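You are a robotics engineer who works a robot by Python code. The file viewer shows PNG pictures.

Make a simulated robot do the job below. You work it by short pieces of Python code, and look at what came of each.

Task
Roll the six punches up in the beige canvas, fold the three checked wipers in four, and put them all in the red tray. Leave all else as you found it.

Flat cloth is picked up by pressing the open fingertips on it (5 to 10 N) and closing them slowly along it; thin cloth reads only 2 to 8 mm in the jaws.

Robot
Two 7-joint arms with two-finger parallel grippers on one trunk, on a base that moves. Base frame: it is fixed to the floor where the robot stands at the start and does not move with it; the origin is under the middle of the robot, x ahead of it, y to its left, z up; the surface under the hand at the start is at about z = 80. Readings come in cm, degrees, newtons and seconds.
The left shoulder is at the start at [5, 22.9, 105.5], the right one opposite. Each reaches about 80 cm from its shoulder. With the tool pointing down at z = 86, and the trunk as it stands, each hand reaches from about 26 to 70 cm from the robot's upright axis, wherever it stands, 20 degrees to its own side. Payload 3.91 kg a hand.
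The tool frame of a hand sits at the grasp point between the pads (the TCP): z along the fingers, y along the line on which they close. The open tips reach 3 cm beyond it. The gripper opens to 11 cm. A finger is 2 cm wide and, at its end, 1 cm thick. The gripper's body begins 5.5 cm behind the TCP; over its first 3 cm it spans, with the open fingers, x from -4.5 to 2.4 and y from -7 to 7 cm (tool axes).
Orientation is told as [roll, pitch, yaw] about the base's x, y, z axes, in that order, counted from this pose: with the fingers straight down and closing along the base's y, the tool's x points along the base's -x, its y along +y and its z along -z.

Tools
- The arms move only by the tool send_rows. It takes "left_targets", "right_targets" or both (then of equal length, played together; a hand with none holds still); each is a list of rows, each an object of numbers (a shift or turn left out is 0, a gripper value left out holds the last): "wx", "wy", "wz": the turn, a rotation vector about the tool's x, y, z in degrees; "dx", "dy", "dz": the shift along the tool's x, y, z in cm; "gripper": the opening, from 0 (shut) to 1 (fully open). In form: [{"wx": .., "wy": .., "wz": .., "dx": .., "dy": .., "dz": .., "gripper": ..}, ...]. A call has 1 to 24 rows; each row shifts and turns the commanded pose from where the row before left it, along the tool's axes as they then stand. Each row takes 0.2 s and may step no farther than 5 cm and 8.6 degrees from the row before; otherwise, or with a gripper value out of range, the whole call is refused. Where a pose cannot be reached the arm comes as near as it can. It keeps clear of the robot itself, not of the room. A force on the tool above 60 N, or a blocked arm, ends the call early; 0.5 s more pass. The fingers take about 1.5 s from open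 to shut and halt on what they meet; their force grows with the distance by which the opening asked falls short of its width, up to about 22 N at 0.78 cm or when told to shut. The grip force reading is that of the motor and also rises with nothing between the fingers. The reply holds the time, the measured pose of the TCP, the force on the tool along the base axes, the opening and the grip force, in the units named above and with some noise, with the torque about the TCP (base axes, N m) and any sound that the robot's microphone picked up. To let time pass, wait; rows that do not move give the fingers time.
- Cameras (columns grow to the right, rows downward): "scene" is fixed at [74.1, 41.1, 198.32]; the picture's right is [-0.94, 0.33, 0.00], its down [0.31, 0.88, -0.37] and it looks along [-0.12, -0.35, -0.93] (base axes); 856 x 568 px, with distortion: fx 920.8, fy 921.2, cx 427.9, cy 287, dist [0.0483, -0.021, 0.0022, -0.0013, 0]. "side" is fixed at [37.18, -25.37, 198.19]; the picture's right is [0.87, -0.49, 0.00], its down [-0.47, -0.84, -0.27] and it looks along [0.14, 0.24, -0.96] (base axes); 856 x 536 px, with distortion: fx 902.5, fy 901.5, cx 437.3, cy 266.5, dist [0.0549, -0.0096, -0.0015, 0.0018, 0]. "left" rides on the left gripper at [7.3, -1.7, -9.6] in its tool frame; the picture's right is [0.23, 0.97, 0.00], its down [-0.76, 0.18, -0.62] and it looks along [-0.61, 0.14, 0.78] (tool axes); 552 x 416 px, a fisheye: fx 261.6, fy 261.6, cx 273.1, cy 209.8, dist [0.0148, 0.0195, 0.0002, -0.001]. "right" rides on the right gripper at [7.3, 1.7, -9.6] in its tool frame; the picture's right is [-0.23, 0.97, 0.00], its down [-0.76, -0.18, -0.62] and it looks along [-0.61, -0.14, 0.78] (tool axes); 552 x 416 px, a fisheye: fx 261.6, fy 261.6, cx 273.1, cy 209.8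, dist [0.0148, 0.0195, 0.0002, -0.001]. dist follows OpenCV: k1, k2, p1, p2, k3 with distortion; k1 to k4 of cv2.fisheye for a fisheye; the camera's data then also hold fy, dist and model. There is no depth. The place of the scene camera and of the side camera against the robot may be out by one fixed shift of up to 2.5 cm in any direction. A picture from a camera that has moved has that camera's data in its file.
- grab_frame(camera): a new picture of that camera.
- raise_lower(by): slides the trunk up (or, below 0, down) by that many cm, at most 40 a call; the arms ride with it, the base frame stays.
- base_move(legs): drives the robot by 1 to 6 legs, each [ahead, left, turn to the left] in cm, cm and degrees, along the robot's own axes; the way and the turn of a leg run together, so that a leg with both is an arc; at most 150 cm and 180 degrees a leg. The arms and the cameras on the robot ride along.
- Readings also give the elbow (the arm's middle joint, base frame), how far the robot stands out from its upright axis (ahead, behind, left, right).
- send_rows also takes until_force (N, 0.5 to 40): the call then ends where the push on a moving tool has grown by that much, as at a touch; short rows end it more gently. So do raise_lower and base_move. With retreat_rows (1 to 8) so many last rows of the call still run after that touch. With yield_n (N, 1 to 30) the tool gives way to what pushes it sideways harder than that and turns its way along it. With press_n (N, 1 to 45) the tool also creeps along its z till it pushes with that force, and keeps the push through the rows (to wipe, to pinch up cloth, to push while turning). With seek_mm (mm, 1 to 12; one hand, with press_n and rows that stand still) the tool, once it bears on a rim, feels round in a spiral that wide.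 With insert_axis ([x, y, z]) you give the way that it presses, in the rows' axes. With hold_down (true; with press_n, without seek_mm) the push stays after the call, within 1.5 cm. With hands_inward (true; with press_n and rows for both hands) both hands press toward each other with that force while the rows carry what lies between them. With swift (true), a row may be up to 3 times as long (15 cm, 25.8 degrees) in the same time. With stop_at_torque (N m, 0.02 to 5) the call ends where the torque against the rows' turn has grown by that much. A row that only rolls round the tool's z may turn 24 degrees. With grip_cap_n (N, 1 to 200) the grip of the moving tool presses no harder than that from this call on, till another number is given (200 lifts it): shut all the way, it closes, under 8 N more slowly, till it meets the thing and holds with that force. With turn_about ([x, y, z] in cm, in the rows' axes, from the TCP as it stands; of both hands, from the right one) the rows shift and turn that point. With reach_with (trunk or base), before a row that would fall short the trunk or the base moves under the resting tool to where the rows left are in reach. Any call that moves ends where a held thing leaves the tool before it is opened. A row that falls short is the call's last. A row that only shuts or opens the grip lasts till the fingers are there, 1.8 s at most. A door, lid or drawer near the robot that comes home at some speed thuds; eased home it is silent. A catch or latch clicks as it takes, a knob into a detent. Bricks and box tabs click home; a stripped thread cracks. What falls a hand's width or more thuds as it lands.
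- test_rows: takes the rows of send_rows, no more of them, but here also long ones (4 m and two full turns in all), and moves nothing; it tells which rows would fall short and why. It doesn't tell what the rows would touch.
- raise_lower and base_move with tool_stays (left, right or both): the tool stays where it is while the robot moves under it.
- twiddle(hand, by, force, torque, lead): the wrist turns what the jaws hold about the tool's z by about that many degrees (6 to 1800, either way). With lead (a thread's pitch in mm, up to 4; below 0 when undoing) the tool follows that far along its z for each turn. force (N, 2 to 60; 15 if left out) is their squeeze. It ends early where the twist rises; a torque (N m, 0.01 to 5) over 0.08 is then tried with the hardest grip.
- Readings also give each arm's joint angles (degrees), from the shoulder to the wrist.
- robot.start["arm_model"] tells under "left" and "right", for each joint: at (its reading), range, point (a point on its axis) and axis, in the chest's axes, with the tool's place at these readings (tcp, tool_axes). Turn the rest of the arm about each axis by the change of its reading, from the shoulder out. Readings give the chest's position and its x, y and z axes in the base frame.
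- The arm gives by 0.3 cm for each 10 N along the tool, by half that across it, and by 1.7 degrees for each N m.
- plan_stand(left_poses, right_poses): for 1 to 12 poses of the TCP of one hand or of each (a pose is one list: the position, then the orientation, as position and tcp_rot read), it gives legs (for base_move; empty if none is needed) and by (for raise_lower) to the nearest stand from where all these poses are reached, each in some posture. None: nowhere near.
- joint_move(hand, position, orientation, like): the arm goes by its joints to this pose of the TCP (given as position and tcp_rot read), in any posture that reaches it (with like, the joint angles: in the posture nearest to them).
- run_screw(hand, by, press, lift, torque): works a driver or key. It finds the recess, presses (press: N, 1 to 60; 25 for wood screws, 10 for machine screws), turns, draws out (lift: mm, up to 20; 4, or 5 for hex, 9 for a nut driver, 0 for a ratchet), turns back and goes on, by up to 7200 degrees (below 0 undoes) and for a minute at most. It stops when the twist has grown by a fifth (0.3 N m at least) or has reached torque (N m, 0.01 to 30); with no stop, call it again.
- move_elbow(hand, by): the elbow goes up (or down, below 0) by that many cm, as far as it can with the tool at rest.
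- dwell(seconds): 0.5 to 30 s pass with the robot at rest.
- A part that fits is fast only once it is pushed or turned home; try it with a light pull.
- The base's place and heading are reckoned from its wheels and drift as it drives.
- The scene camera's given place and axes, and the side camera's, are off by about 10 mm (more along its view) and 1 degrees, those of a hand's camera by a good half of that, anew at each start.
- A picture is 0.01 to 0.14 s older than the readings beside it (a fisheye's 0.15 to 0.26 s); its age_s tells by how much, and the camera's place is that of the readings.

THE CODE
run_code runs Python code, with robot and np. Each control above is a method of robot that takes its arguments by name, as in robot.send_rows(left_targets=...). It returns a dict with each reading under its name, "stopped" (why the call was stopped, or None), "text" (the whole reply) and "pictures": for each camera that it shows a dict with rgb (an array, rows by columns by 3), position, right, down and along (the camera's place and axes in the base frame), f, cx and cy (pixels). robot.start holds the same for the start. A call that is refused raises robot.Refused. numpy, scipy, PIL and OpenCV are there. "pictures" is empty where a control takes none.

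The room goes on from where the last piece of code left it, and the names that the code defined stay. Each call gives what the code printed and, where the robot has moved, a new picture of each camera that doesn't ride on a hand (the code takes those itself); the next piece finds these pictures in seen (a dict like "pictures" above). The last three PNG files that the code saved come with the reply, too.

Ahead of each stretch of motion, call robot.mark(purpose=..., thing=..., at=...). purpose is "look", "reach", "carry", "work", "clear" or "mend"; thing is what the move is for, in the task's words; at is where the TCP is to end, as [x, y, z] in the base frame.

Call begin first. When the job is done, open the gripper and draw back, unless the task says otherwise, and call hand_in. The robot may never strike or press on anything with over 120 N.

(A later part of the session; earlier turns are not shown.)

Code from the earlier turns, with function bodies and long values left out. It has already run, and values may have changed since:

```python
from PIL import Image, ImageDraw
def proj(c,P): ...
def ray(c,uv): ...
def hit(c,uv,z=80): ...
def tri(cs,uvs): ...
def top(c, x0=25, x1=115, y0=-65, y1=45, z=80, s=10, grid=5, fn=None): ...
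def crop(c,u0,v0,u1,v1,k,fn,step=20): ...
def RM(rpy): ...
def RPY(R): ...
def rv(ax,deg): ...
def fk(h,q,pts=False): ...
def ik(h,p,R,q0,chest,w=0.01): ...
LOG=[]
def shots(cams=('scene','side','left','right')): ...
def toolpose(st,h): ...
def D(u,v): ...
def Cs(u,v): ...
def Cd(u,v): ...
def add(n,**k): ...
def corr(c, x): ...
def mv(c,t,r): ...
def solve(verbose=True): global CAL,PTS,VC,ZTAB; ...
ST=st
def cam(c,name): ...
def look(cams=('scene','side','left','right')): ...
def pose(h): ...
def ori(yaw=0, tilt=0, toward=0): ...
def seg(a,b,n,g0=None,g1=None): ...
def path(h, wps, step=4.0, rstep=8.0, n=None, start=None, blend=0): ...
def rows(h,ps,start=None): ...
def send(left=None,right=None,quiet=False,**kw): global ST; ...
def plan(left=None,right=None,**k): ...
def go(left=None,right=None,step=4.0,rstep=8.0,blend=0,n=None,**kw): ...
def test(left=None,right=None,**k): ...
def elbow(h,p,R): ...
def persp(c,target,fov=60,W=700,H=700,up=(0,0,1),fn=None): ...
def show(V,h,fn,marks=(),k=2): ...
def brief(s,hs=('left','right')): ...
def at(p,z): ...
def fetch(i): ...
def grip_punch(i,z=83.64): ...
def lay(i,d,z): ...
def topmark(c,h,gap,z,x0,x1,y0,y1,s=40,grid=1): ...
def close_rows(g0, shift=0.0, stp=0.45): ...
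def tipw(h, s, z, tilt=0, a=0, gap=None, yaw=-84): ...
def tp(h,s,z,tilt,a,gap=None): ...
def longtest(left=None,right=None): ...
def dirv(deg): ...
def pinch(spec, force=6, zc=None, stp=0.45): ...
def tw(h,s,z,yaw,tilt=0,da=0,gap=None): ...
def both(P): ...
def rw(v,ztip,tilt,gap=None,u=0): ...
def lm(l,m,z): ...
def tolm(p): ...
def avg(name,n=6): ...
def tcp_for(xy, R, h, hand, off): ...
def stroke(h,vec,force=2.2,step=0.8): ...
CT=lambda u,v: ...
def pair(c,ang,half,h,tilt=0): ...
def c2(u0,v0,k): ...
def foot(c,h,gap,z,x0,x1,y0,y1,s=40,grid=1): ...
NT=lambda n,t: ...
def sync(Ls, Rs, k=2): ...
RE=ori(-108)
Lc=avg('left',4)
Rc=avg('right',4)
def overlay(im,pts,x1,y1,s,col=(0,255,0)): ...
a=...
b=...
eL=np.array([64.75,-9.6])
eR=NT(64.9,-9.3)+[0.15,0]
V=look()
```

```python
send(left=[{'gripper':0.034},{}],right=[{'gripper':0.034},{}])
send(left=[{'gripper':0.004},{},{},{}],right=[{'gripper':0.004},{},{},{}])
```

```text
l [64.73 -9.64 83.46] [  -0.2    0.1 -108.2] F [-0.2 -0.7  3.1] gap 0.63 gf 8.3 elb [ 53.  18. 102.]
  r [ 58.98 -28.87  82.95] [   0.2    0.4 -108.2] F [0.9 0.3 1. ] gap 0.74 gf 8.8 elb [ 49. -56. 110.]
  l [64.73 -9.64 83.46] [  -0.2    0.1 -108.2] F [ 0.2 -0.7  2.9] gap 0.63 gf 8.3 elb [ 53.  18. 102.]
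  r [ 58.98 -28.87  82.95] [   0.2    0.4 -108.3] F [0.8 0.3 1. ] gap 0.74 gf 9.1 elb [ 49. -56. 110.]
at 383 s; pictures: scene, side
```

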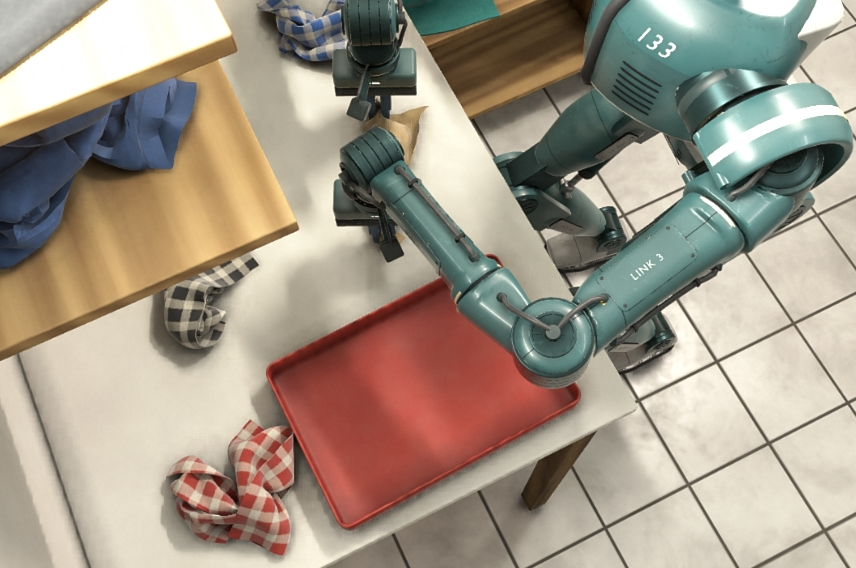

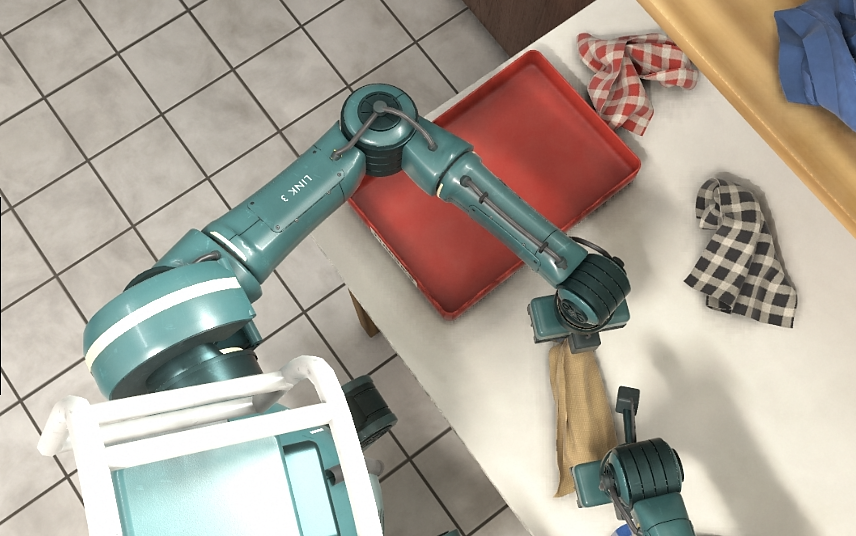

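```python
import re
def g(t,k):
    m=re.search(k+r': ([^\n]*)',t);return m.group(1) if m else None
for i,t in enumerate(LOG):
    c=float(g(t,'clock'))
    if 95<c<290 or c>365:
        lg,rg=g(t,'left_finger_gap'),g(t,'right_finger_gap')
        if (lg and 0.3<float(lg)<1.6) or (rg and 0.3<float(rg)<1.6):
            print(i,c,'L',lg,g(t,'left_gripper_force'),g(t,'left_position'),g(t,'left_force'),'R',rg,g(t,'right_gripper_force'),g(t,'right_position'),g(t,'right_force'))
print(LOG[-1])
```

```text
74 118.5 L 1.37 20.9 [61.52, -21.0, 86.0] [0.5, -0.3, 0.3] R 5.0 0.1 [54.98, -41.06, 96.05] [0.2, 0.1, 0.0]
75 120.3 L 1.33 21.8 [61.54, -21.07, 88.02] [0.3, -0.2, -5.2] R 5.0 0.1 [55.0, -41.06, 96.05] [0.3, 0.3, 0.0]
76 121.1 L 1.33 22.5 [61.54, -21.07, 87.98] [0.2, -0.1, -5.2] R 5.0 0.0 [55.0, -41.05, 96.04] [0.3, 0.2, 0.0]
80 128.1 L 1.18 22.5 [50.76, -7.13, 83.21] [0.0, 0.1, 0.3] R 5.0 0.0 [54.98, -41.05, 96.06] [0.2, 0.2, 0.1]
81 129.7 L 1.18 22.0 [47.85, -6.19, 88.05] [0.2, 0.0, -0.8] R 5.0 0.1 [54.98, -41.05, 96.06] [0.2, 0.2, 0.1]
82 132.4 L 1.18 22.3 [54.08, 2.08, 91.02] [-0.1, 0.1, -0.9] R 3.37 0.0 [61.28, -18.87, 86.95] [0.1, 0.2, -0.1]
83 133.2 L 1.18 21.9 [54.07, 2.07, 90.99] [-0.1, -0.1, -0.7] R 3.37 0.0 [61.35, -18.22, 85.24] [0.0, 0.4, 0.2]
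84 135.1 L 1.18 22.2 [54.06, 2.07, 90.98] [0.2, -0.1, -0.7] R 3.37 0.0 [61.35, -18.3, 84.05] [0.1, 0.2, 1.4]
85 135.6 L 1.18 21.7 [54.05, 2.07, 91.0] [-0.1, -0.2, -0.7] R 3.37 0.1 [61.35, -18.3, 84.03] [-0.4, 0.0, 5.2]
86 138.8 L 1.18 22.2 [54.05, 2.07, 90.99] [0.1, -0.2, -0.7] R 0.18 21.9 [61.37, -18.32, 84.04] [0.0, -0.1, 4.9]
87 141.2 L 1.18 21.7 [54.08, 2.08, 90.98] [0.0, -0.1, -0.4] R 0.18 21.5 [71.58, -20.45, 92.03] [0.1, 0.5, -0.1]
88 143.3 L 1.18 21.9 [54.06, 2.07, 90.99] [0.1, -0.1, -0.5] R 0.18 22.0 [77.25, -21.69, 84.6] [-1.2, 0.4, -0.1]
89 144.0 L 1.18 22.1 [54.07, 2.07, 90.98] [-0.1, -0.2, -0.4] R 3.4 0.0 [77.27, -21.7, 84.6] [0.1, 0.3, 0.0]
90 145.5 L 1.18 22.1 [54.07, 2.08, 90.97] [0.2, -0.3, -0.8] R 3.4 0.0 [75.03, -27.0, 93.02] [0.2, 0.5, -0.1]
91 147.2 L 1.18 21.9 [54.06, 2.07, 90.98] [0.0, -0.1, -0.7] R 0.0 17.7 [69.6, -27.22, 84.27] [-0.1, 0.3, -0.2]
92 148.2 L 1.18 22.1 [54.07, 2.06, 90.98] [0.2, -0.1, -0.7] R 0.0 17.8 [69.62, -27.21, 83.2] [0.1, 0.2, 0.1]
93 150.4 L 1.18 22.4 [54.05, 2.08, 90.98] [0.1, -0.3, -0.5] R 0.0 17.6 [73.04, -29.6, 82.85] [-1.0, 1.1, 2.8]
94 152.4 L 1.18 21.7 [54.05, 2.08, 90.99] [0.1, -0.1, -0.7] R 0.0 17.2 [78.3, -33.25, 82.81] [-1.5, 1.4, 2.8]
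95 154.1 L 1.18 21.7 [54.05, 2.08, 90.99] [0.1, -0.2, -0.8] R 0.0 17.5 [81.57, -35.56, 82.61] [-1.1, 1.0, 1.8]
96 155.3 L 1.18 21.9 [54.07, 2.07, 90.98] [0.1, -0.4, -0.6] R 0.0 17.0 [80.75, -34.99, 87.5] [0.2, 0.4, 0.0]
97 157.7 L 1.18 21.8 [54.07, 2.07, 90.99] [0.0, -0.1, -0.6] R 0.0 16.8 [59.92, -28.35, 84.96] [0.3, 0.3, 0.1]
98 159.8 L 1.18 21.8 [54.07, 2.08, 90.98] [0.1, -0.3, -1.0] R 0.0 17.2 [60.7, -25.42, 83.37] [0.2, -0.2, -0.1]
99 162.0 L 1.18 21.7 [54.07, 2.07, 90.98] [0.1, -0.2, -0.7] R 9.88 0.0 [64.76, -20.65, 85.45] [0.2, 0.5, 0.1]
100 163.3 L 1.18 21.9 [54.07, 2.07, 90.98] [0.0, 0.0, -0.7] R 9.88 0.1 [65.11, -20.91, 83.26] [0.2, 0.3, 0.3]
101 167.4 L 1.18 21.3 [54.06, 2.07, 90.98] [-0.1, -0.1, -0.5] R 4.88 0.4 [65.48, -20.86, 83.36] [0.0, 0.5, 0.0]
102 168.0 L 1.18 21.7 [54.07, 2.07, 90.98] [0.1, 0.1, -0.8] R 5.59 0.0 [65.58, -20.89, 83.36] [0.1, 0.6, 0.0]
103 169.5 L 1.18 22.3 [54.07, 2.07, 90.98] [0.0, -0.2, -0.7] R 3.18 0.1 [57.57, -18.67, 85.2] [0.1, 0.3, 0.1]
104 170.7 L 1.18 21.8 [54.07, 2.07, 90.98] [0.0, -0.1, -0.6] R 3.18 0.0 [57.53, -18.67, 83.16] [0.4, 0.2, 0.1]
105 171.7 L 1.18 21.9 [54.07, 2.07, 90.98] [0.1, -0.5, -0.7] R 1.18 22.1 [57.56, -18.68, 83.15] [0.2, 0.3, 0.2]
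106 173.3 L 1.18 22.3 [54.06, 2.07, 90.99] [0.1, -0.1, -0.6] R 1.18 22.3 [66.76, -20.75, 85.11] [0.1, 0.2, -0.8]
107 174.9 L 1.18 21.8 [54.06, 2.07, 90.98] [0.2, 0.0, -0.5] R 1.18 21.9 [66.73, -20.58, 84.18] [0.2, -0.1, 1.0]
108 175.9 L 1.18 21.8 [54.07, 2.07, 90.98] [0.0, -0.3, -0.9] R 1.89 0.0 [66.74, -20.62, 84.29] [0.0, 0.2, 0.3]
109 176.7 L 1.18 22.1 [54.06, 2.07, 90.98] [0.0, -0.3, -0.4] R 1.89 0.0 [66.7, -20.56, 87.51] [0.0, 0.2, 0.0]
110 178.8 L 1.18 22.9 [65.34, -15.64, 86.18] [-0.3, 0.0, -0.8] R 3.59 0.1 [55.95, -34.08, 89.98] [0.3, 0.2, -0.3]
111 179.6 L 1.18 22.3 [65.4, -15.58, 85.25] [0.0, 0.0, -0.9] R 3.59 0.0 [55.97, -34.07, 89.96] [0.3, 0.1, 0.0]
112 181.2 L 1.18 22.2 [65.3, -15.6, 84.45] [-0.2, 0.0, 0.6] R 3.59 0.1 [55.96, -34.07, 89.97] [0.3, 0.1, 0.0]
131 213.2 L 0.18 21.8 [68.55, -13.19, 83.38] [-0.8, -1.2, 4.9] R 0.89 7.5 [73.99, -28.19, 82.84] [-2.0, 0.3, 6.0]
132 214.1 L 0.18 22.3 [68.57, -13.19, 83.38] [-1.4, -1.2, 5.6] R 0.89 7.1 [73.97, -28.19, 82.85] [0.3, 0.1, 4.3]
133 215.2 L 0.18 21.9 [68.58, -13.19, 83.38] [-1.3, -0.9, 5.7] R 0.85 6.1 [74.01, -28.17, 82.91] [0.1, 0.0, 0.6]
134 216.3 L 0.18 21.5 [68.67, -13.12, 84.32] [0.4, -0.1, -0.1] R 0.85 7.1 [74.01, -28.16, 83.75] [-0.1, 0.1, 0.0]
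135 219.0 L 0.18 22.1 [64.29, -8.63, 92.97] [0.2, -0.5, -0.2] R 0.85 6.9 [64.08, -28.16, 92.46] [0.4, 0.2, -0.3]
136 221.5 L 0.18 22.1 [55.04, -8.39, 87.7] [0.0, -0.3, 0.2] R 0.85 6.8 [54.82, -28.32, 87.3] [0.6, 0.1, -0.2]
137 223.0 L 0.18 22.1 [55.28, -8.33, 84.09] [0.3, 0.2, 0.0] R 0.85 6.4 [55.88, -28.26, 83.82] [0.1, 0.0, 0.0]
143 239.3 L 0.89 6.7 [61.61, -7.51, 83.29] [-0.3, 0.6, 4.1] R 0.85 3.2 [61.32, -26.92, 82.87] [-0.1, -0.8, 4.7]
144 242.0 L 0.89 7.1 [61.6, -7.51, 83.29] [0.1, 0.1, 2.1] R 0.81 3.0 [61.31, -26.92, 82.87] [0.3, -0.3, 2.7]
145 242.3 L 0.89 6.6 [61.6, -7.51, 83.29] [0.2, 0.3, 2.4] R 0.81 3.3 [61.31, -26.92, 82.87] [0.4, -0.3, 2.7]
146 243.5 L 0.78 14.2 [61.63, -7.53, 83.3] [0.4, 0.2, 2.5] R 0.55 5.9 [61.33, -26.91, 82.88] [-0.8, 0.3, 2.7]
147 244.5 L 0.78 14.4 [61.63, -7.53, 83.3] [0.3, -0.1, 2.4] R 0.44 21.5 [61.29, -26.88, 82.88] [0.3, 0.2, 3.0]
148 246.8 L 0.67 10.7 [61.68, -8.21, 87.15] [0.2, 0.7, -2.2] R 0.41 21.9 [61.35, -26.28, 86.9] [0.1, -0.9, -2.7]
149 247.3 L 0.67 11.8 [61.67, -8.21, 87.12] [0.2, 0.7, -2.3] R 0.41 21.5 [61.34, -26.28, 86.91] [0.2, -0.7, -3.0]
150 252.2 L 0.26 2.9 [78.59, -4.74, 90.95] [-1.1, -0.1, -0.9] R 0.41 21.6 [60.4, -7.78, 90.46] [0.2, -0.3, -1.1]
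151 256.2 L 0.26 2.5 [76.75, -9.19, 87.76] [0.2, 0.3, 0.3] R 0.41 22.3 [61.33, -18.45, 86.07] [0.6, 0.8, -0.3]
152 261.9 L 0.26 2.9 [69.14, -16.65, 86.3] [-0.4, 0.0, 0.0] R 0.41 22.1 [53.97, -28.34, 84.31] [1.0, 1.0, -0.1]
165 285.6 L 0.33 3.7 [77.8, -12.33, 84.06] [-2.0, -0.7, -0.1] R 0.0 16.9 [65.18, -32.2, 82.86] [0.9, 0.7, 2.6]
205 372.6 L 0.67 8.5 [64.7, -9.68, 83.43] [0.1, 0.3, 4.3] R 0.74 9.4 [58.98, -28.86, 82.91] [0.4, -0.1, 4.8]
206 376.1 L 0.63 8.4 [64.73, -9.65, 83.46] [0.2, -0.5, 2.7] R 0.74 9.1 [58.99, -28.88, 82.95] [0.9, 0.3, 1.0]
207 376.8 L 0.63 8.5 [64.73, -9.64, 83.46] [0.1, -0.6, 2.8] R 0.74 8.9 [58.99, -28.87, 82.95] [0.9, 0.3, 1.1]
208 377.4 L 0.63 8.3 [64.73, -9.64, 83.46] [-0.2, -0.7, 3.1] R 0.74 8.8 [58.98, -28.87, 82.95] [0.9, 0.3, 1.0]
209 383.2 L 0.63 8.3 [64.73, -9.64, 83.46] [0.2, -0.7, 2.9] R 0.74 9.1 [58.98, -28.87, 82.95] [0.8, 0.3, 1.0]
clock: 383.2
left_position: [64.73, -9.64, 83.46]
left_tcp_rot: [-0.2, 0.1, -108.2]
left_force: [0.2, -0.7, 2.9]
left_mean force: [0.03, -0.61, 2.95]
left_torque: [-0.01, 0.03, 0.0]
left_finger_gap: 0.63
left_gripper_force: 8.3
left_joint angles: [83.0, 22.1, -87.4, 93.5, 83.6, -90.5, -37.1]
left_elbow: [53.18, 18.02, 102.5]
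right_position: [58.98, -28.87, 82.95]
right_tcp_rot: [0.2, 0.4, -108.3]
right_force: [0.8, 0.3, 1.0]
right_mean force: [0.87, 0.31, 1.05]
right_torque: [-0.07, 0.03, -0.01]
right_finger_gap: 0.74
right_gripper_force: 9.1
right_joint angles: [100.4, 40.2, -110.0, 115.0, -88.5, 74.3, 1.7]
right_elbow: [48.71, -56.1, 109.8]
left joints allow a turn about the tool's z of: [130.0, -210.0]
right joints allow a turn about the tool's z of: [170.0, -170.0]
trunk travel left (down, up): [-28.0, 22.3]
robot x, y, heading: [18.93, -14.07, 0.1]
stands out: [52.0, 30.0, 38.0, 48.0]
chest position: [18.98, -14.73, 105.97]
chest axes: [[1.0, 0.0022, 0.0002], [-0.0022, 1.0, 0.0001], [-0.0002, -0.0001, 1.0]]
at 383 s; pictures: none, as the robot has not moved
```

```python
send(left=[{'gripper':0.0,'dz':-0.05},{},{},{}],right=[{'gripper':0.0,'dz':-0.05},{},{},{}],grip_cap_n=21)
```

```text
l [64.73 -9.66 83.46] [  -0.2    0.2 -108.2] F [ 0.1 -0.3  2.8] gap 0.63 gf 8.0 elb [ 53.  18. 102.]
  r [ 58.99 -28.87  82.97] [   0.2    0.4 -108.3] F [0.9 0.4 0.5] gap 0.74 gf 8.5 elb [ 49. -56. 110.]
at 384 s; pictures: scene, side
```

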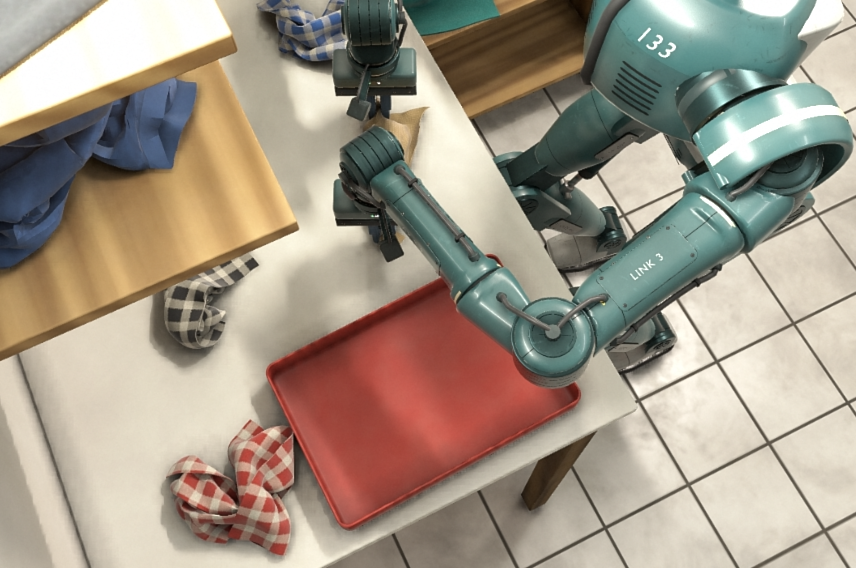

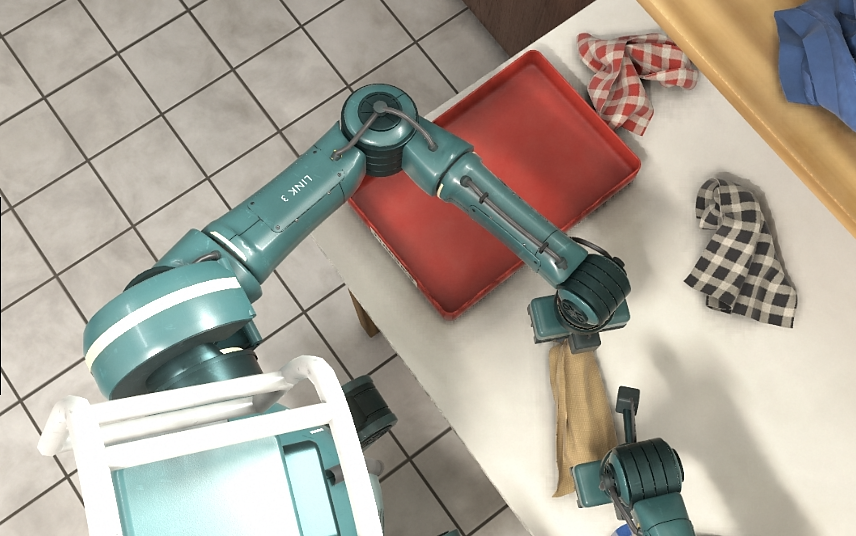

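```python
send(left=[{'gripper':0.075},{}],right=[{'gripper':0.082},{}])
send(left=[{'gripper':0.0},{},{},{}],right=[{'gripper':0.0},{},{},{}])
```

```text
l [64.71 -9.6  83.42] [  -0.2    0.1 -108.2] F [0.4 0.  2.3] gap 0.59 gf 8.2 elb [ 53.  18. 102.]
  r [ 58.97 -28.87  83.01] [   0.3    0.4 -108.3] F [0.7 0.4 0.3] gap 0.96 gf 0.5 elb [ 49. -56. 110.]
  l [64.72 -9.6  83.42] [  -0.2    0.1 -108.2] F [ 0.3 -0.2  2.3] gap 0.59 gf 7.8 elb [ 53.  18. 102.]
  r [ 58.99 -28.87  83.03] [   0.3    0.4 -108.2] F [0.3 0.6 0.7] gap 0.55 gf 13.6 elb [ 49. -56. 110.]
at 393 s; pictures: scene, side
```

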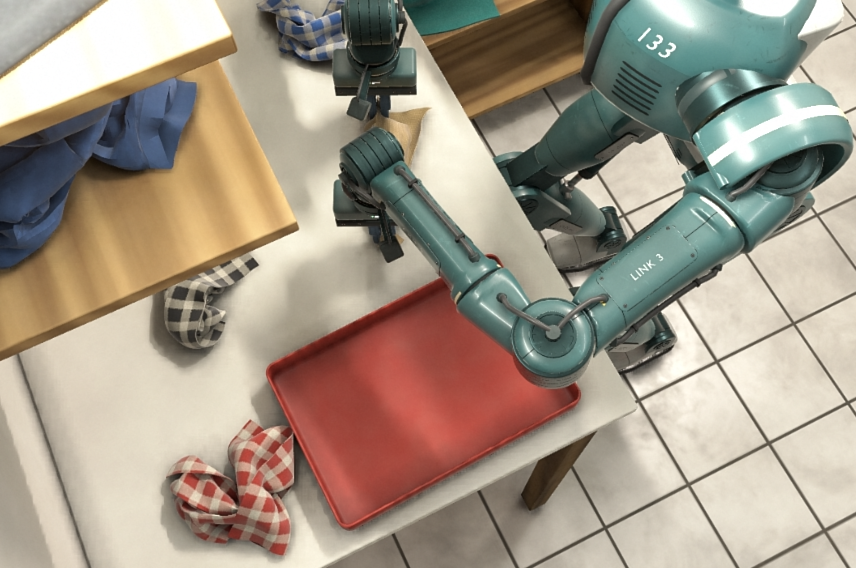

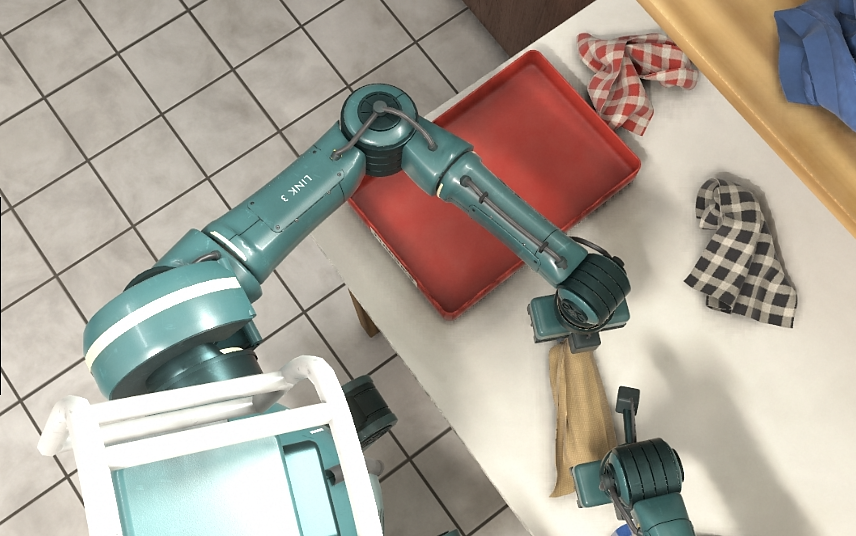

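```python
send(left=[{'gripper':0.09}],right=[{'gripper':0.015}],grip_cap_n=200)
send(left=[{'gripper':0.0},{},{}],right=[{'gripper':0.0},{},{}])
print(ST['clock'])
```

```text
l [64.71 -9.59 83.43] [  -0.2    0.1 -108.2] F [0.6 0.  0.7] gap 1.04 gf 0.7 elb [ 53.  18. 102.]
  r [ 58.98 -28.87  83.03] [   0.2    0.4 -108.2] F [-0.1  0.5  0.8] gap 0.52 gf 14.2 elb [ 49. -56. 110.]
  l [64.73 -9.58 83.47] [  -0.2    0.1 -108.1] F [0.4 0.5 1.3] gap 0.44 gf 21.9 elb [ 53.  18. 102.]
  r [ 58.98 -28.87  83.03] [   0.2    0.4 -108.3] F [0.  0.4 0.7] gap 0.52 gf 13.9 elb [ 49. -56. 110.]
395.3
at 395 s; pictures: scene, side
```

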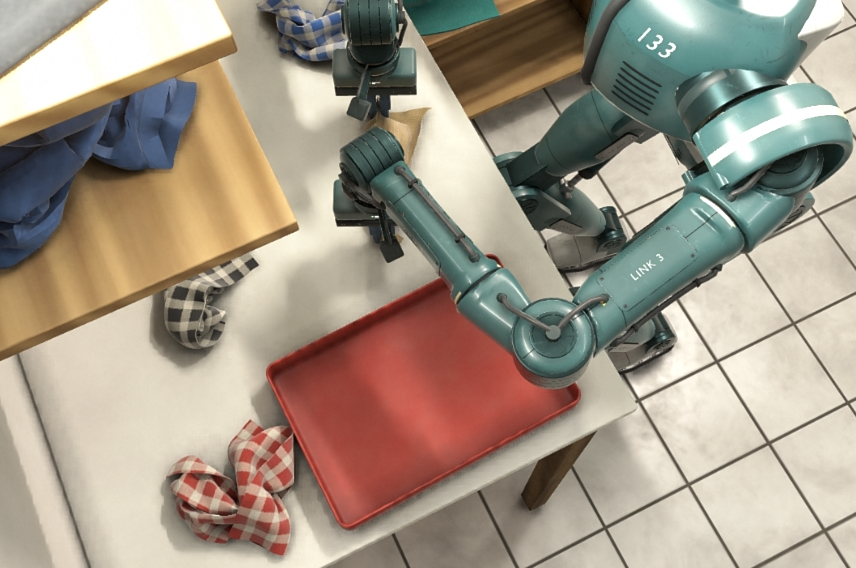

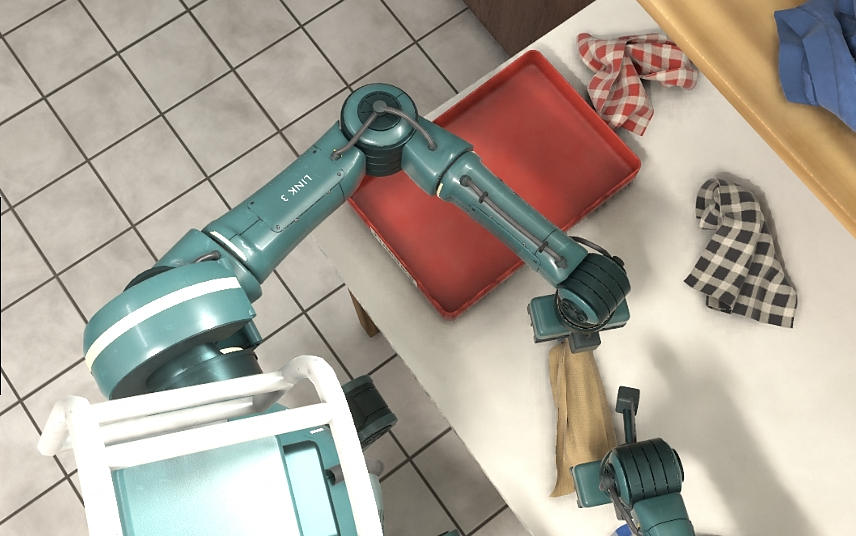

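```python
send(right=[{'gripper':0.083}])
send(right=[{'gripper':0.0},{},{}])
V=look();show(V,'left','/tmp/a.png');show(V,'right','/tmp/b.png')
```

```text
r [ 58.98 -28.88  82.98] [   0.2    0.4 -108.3] F [0.5 0.3 1. ] gap 0.93 gf 1.6 elb [ 49. -56. 110.]
  r [ 58.98 -28.88  83.01] [   0.2    0.4 -108.3] F [0.  0.2 0.8] gap 0.55 gf 14.3 elb [ 49. -56. 110.]
at 398 s; pictures: scene, side, a.png, b.png
```

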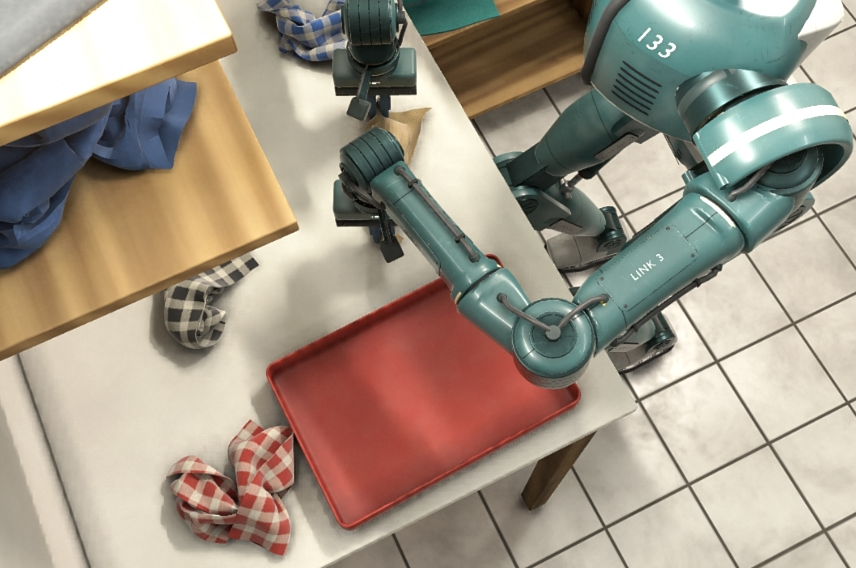

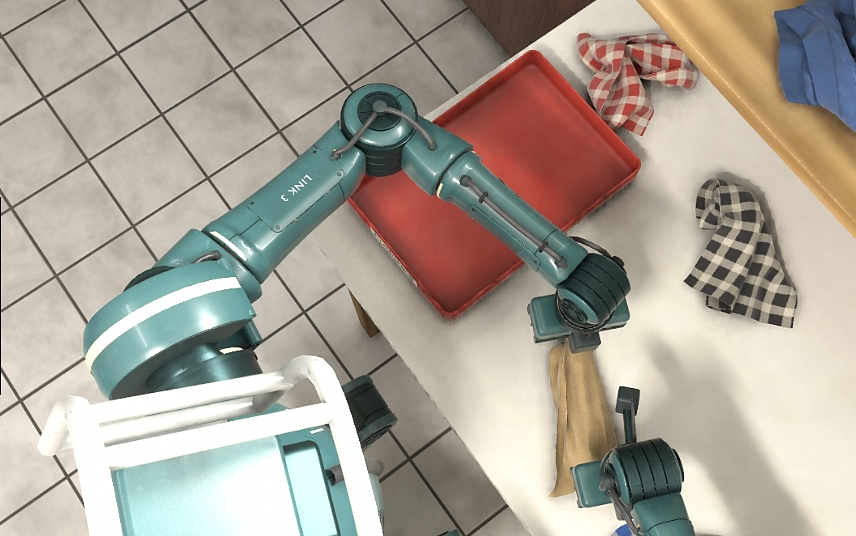

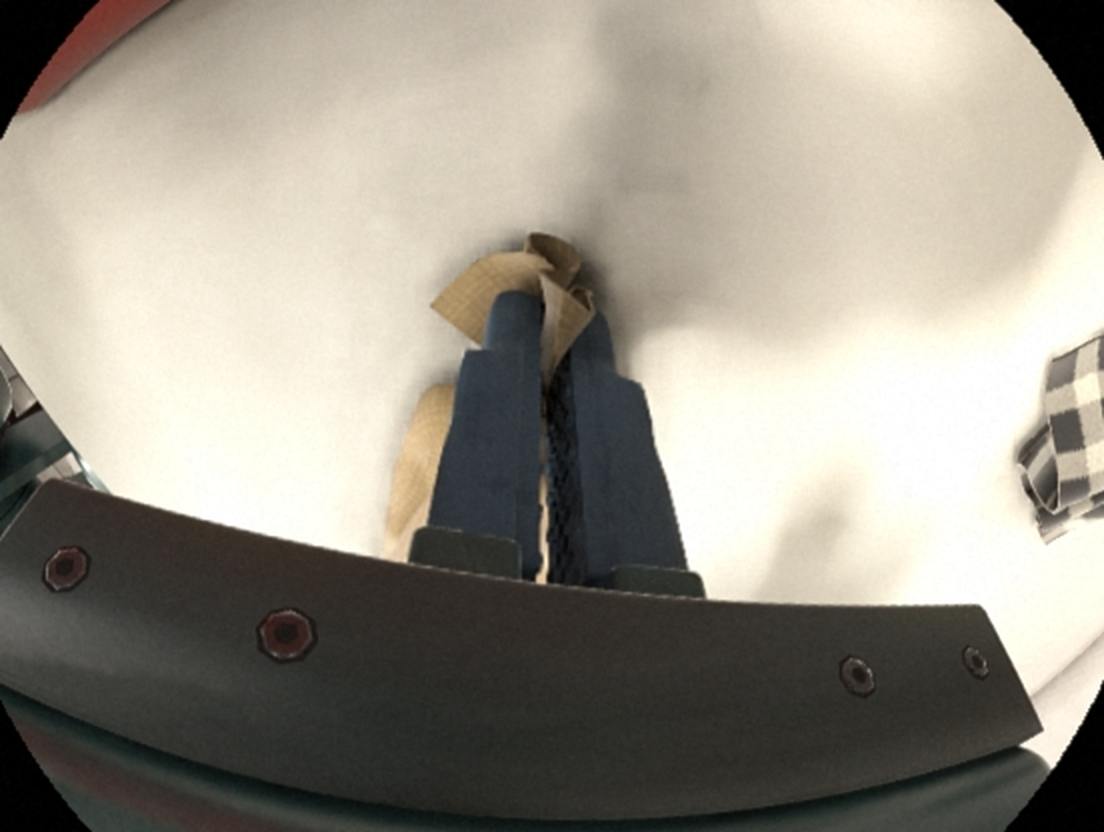

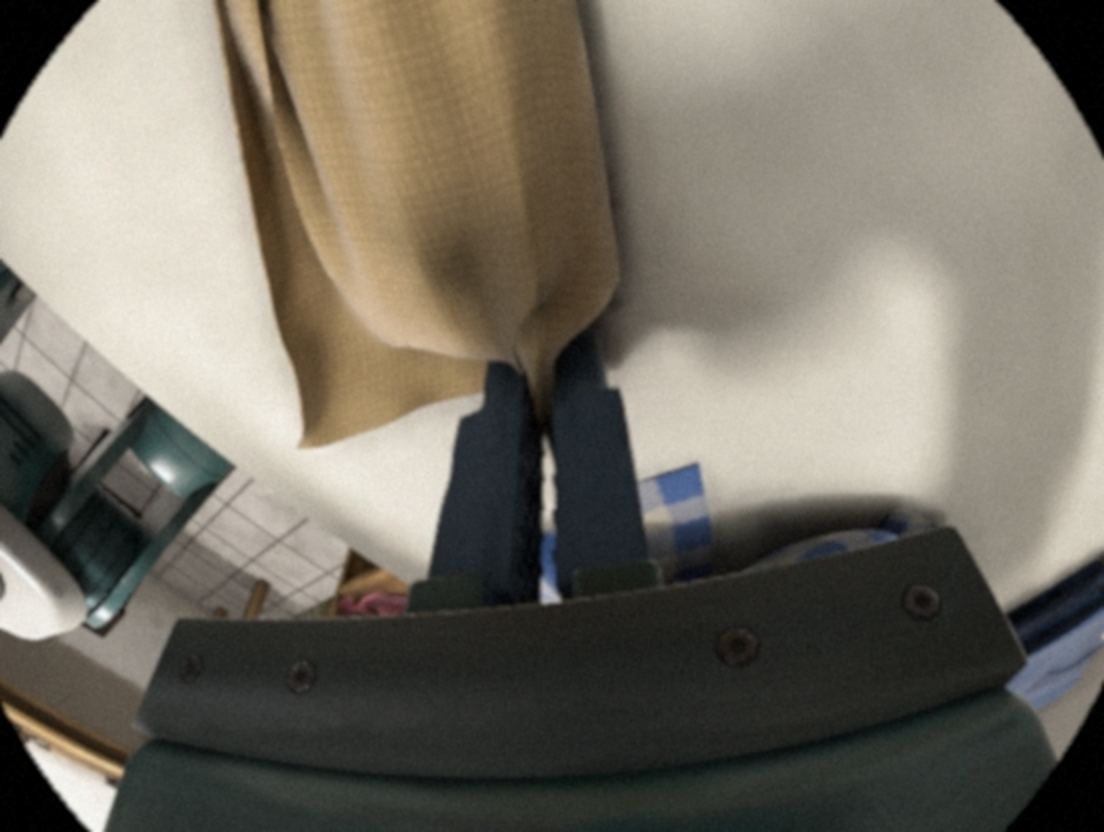

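```python
send(right=[{'gripper':0.046},{}])
send(right=[{'gripper':0.0},{},{}])
print(ST['clock'])
```

```text
r [ 58.98 -28.88  83.01] [   0.2    0.4 -108.3] F [0.  0.3 0.7] gap 0.55 gf 14.6 elb [ 49. -56. 110.]
  r [ 58.98 -28.88  83.01] [   0.2    0.4 -108.3] F [0.  0.2 0.7] gap 0.55 gf 14.5 elb [ 49. -56. 110.]
398.9
at 399 s; pictures: scene, side
```

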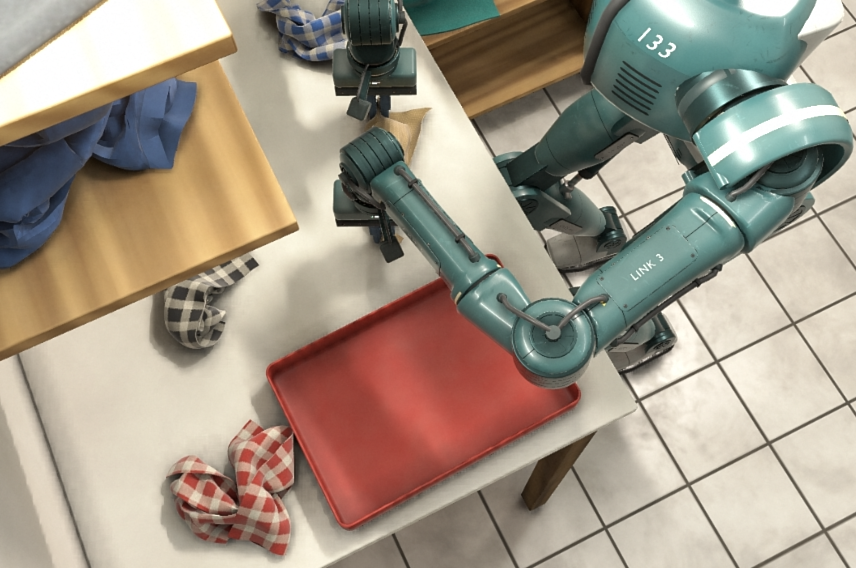

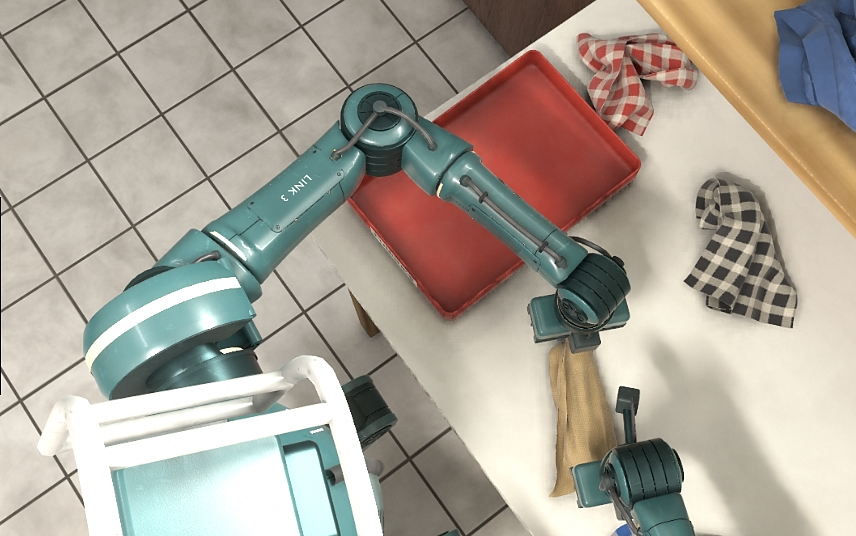

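```python
send(right=[{'gripper':0.083}])
send(right=[{'gripper':0.029},{},{}])
if ST['right_finger_gap']<0.58: send(right=[{'gripper':0.0},{},{}])
print(ST['clock'])
```

```text
r [ 58.99 -28.88  83.02] [   0.2    0.4 -108.3] F [0.4 0.3 0.4] gap 0.96 gf 1.5 elb [ 49. -56. 110.]
  r [ 58.98 -28.88  83.  ] [   0.2    0.4 -108.3] F [0.2 0.2 1.9] gap 0.59 gf 6.9 elb [ 49. -56. 110.]
400.6
at 401 s; pictures: scene, side
```

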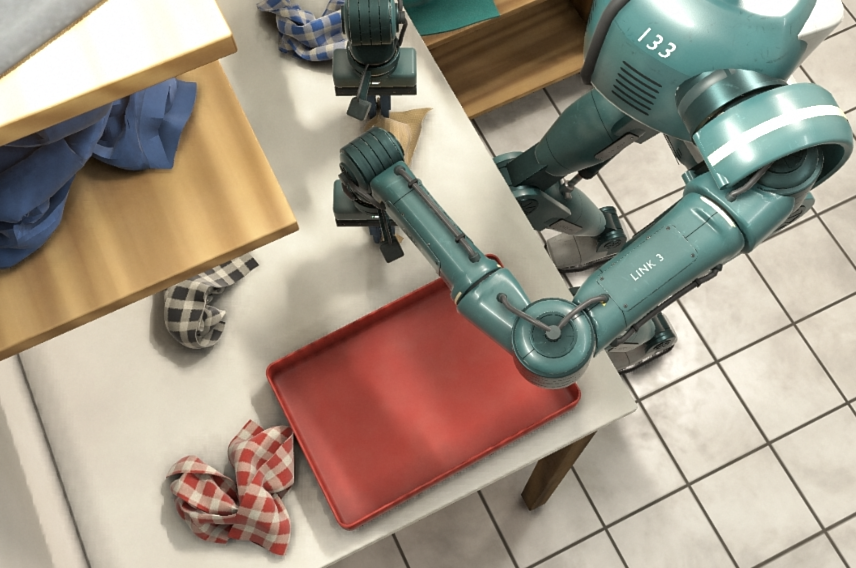

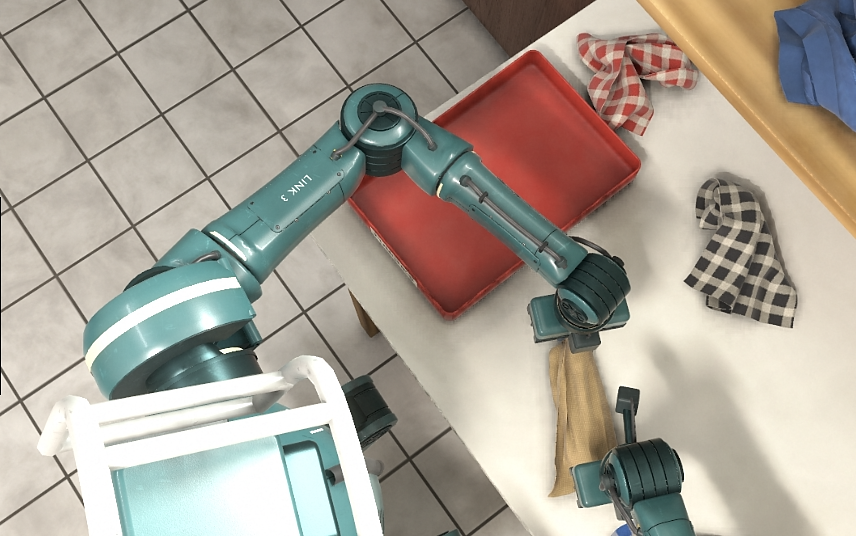

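```python
send(right=[{'gripper':0.0},{},{}])
print(ST['clock'],ST['left_gripper_force'],ST['left_finger_gap'])
```

```text
r [ 58.97 -28.88  83.02] [   0.2    0.4 -108.2] F [0.  0.6 0.9] gap 0.48 gf 21.3 elb [ 49. -56. 110.]
401.6 22.1 0.44
at 402 s; pictures: scene, side
```

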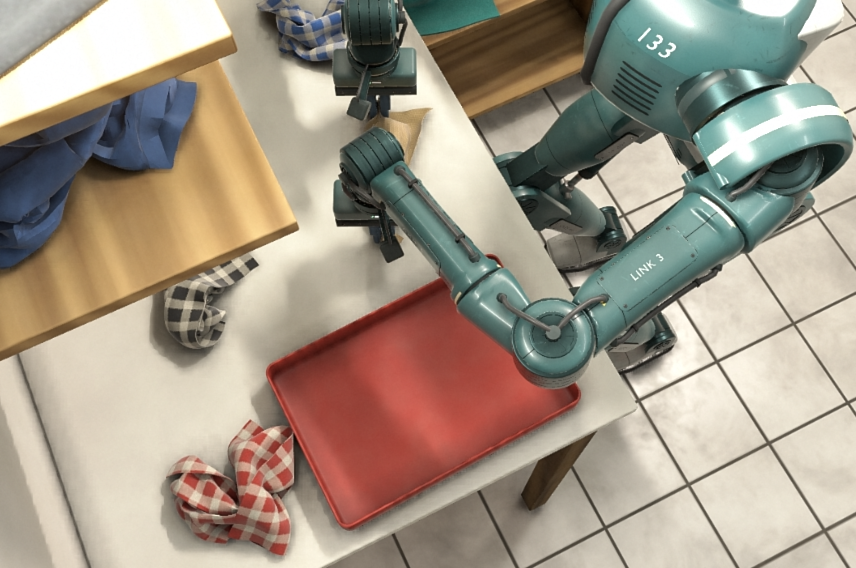

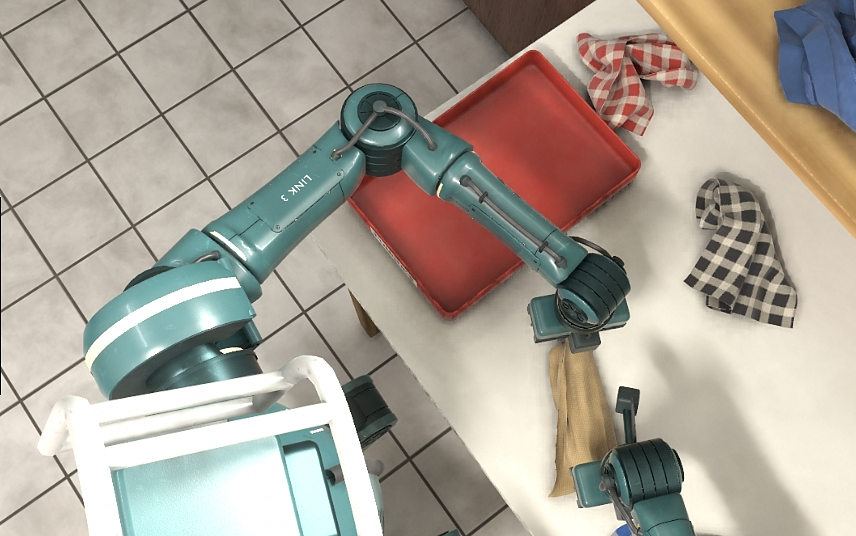

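```python
c0=np.array([61.85,-19.23]);a0=73.4
def pair2(c,ang,half,h,tilt=0,dy=-1.6):
    (pl,R),(pr,_)=pair(c,ang,half,h,tilt)
    return (pl,R),(pr,R)
(l,Rl),(r,Rr)=pair(c0,a0,9.55,4.2)
robot.mark(purpose='carry',thing='canvas roll with the six punches',at=[float(x) for x in l])
go(left=[(l,Rl)],right=[(r,Rr)],step=0.7)
V=look();show(V,'left','/tmp/a.png');show(V,'right','/tmp/b.png')
crop(V['side'],480,290,700,520,4,'/tmp/c.png')
```

```text
l [ 64.59 -10.16  87.44] [   0.1   -0.1 -106.6] F [-0.1  0.3 -2.5] gap 0.41 gf 22.3 elb [ 53.  18. 104.]
  r [ 59.17 -28.38  87.02] [   0.    -0.4 -106.7] F [ 0.1 -0.1 -2.8] gap 0.48 gf 21.7 elb [ 49. -56. 112.]
at 404 s; pictures: scene, side, a.png, b.png, c.png
```

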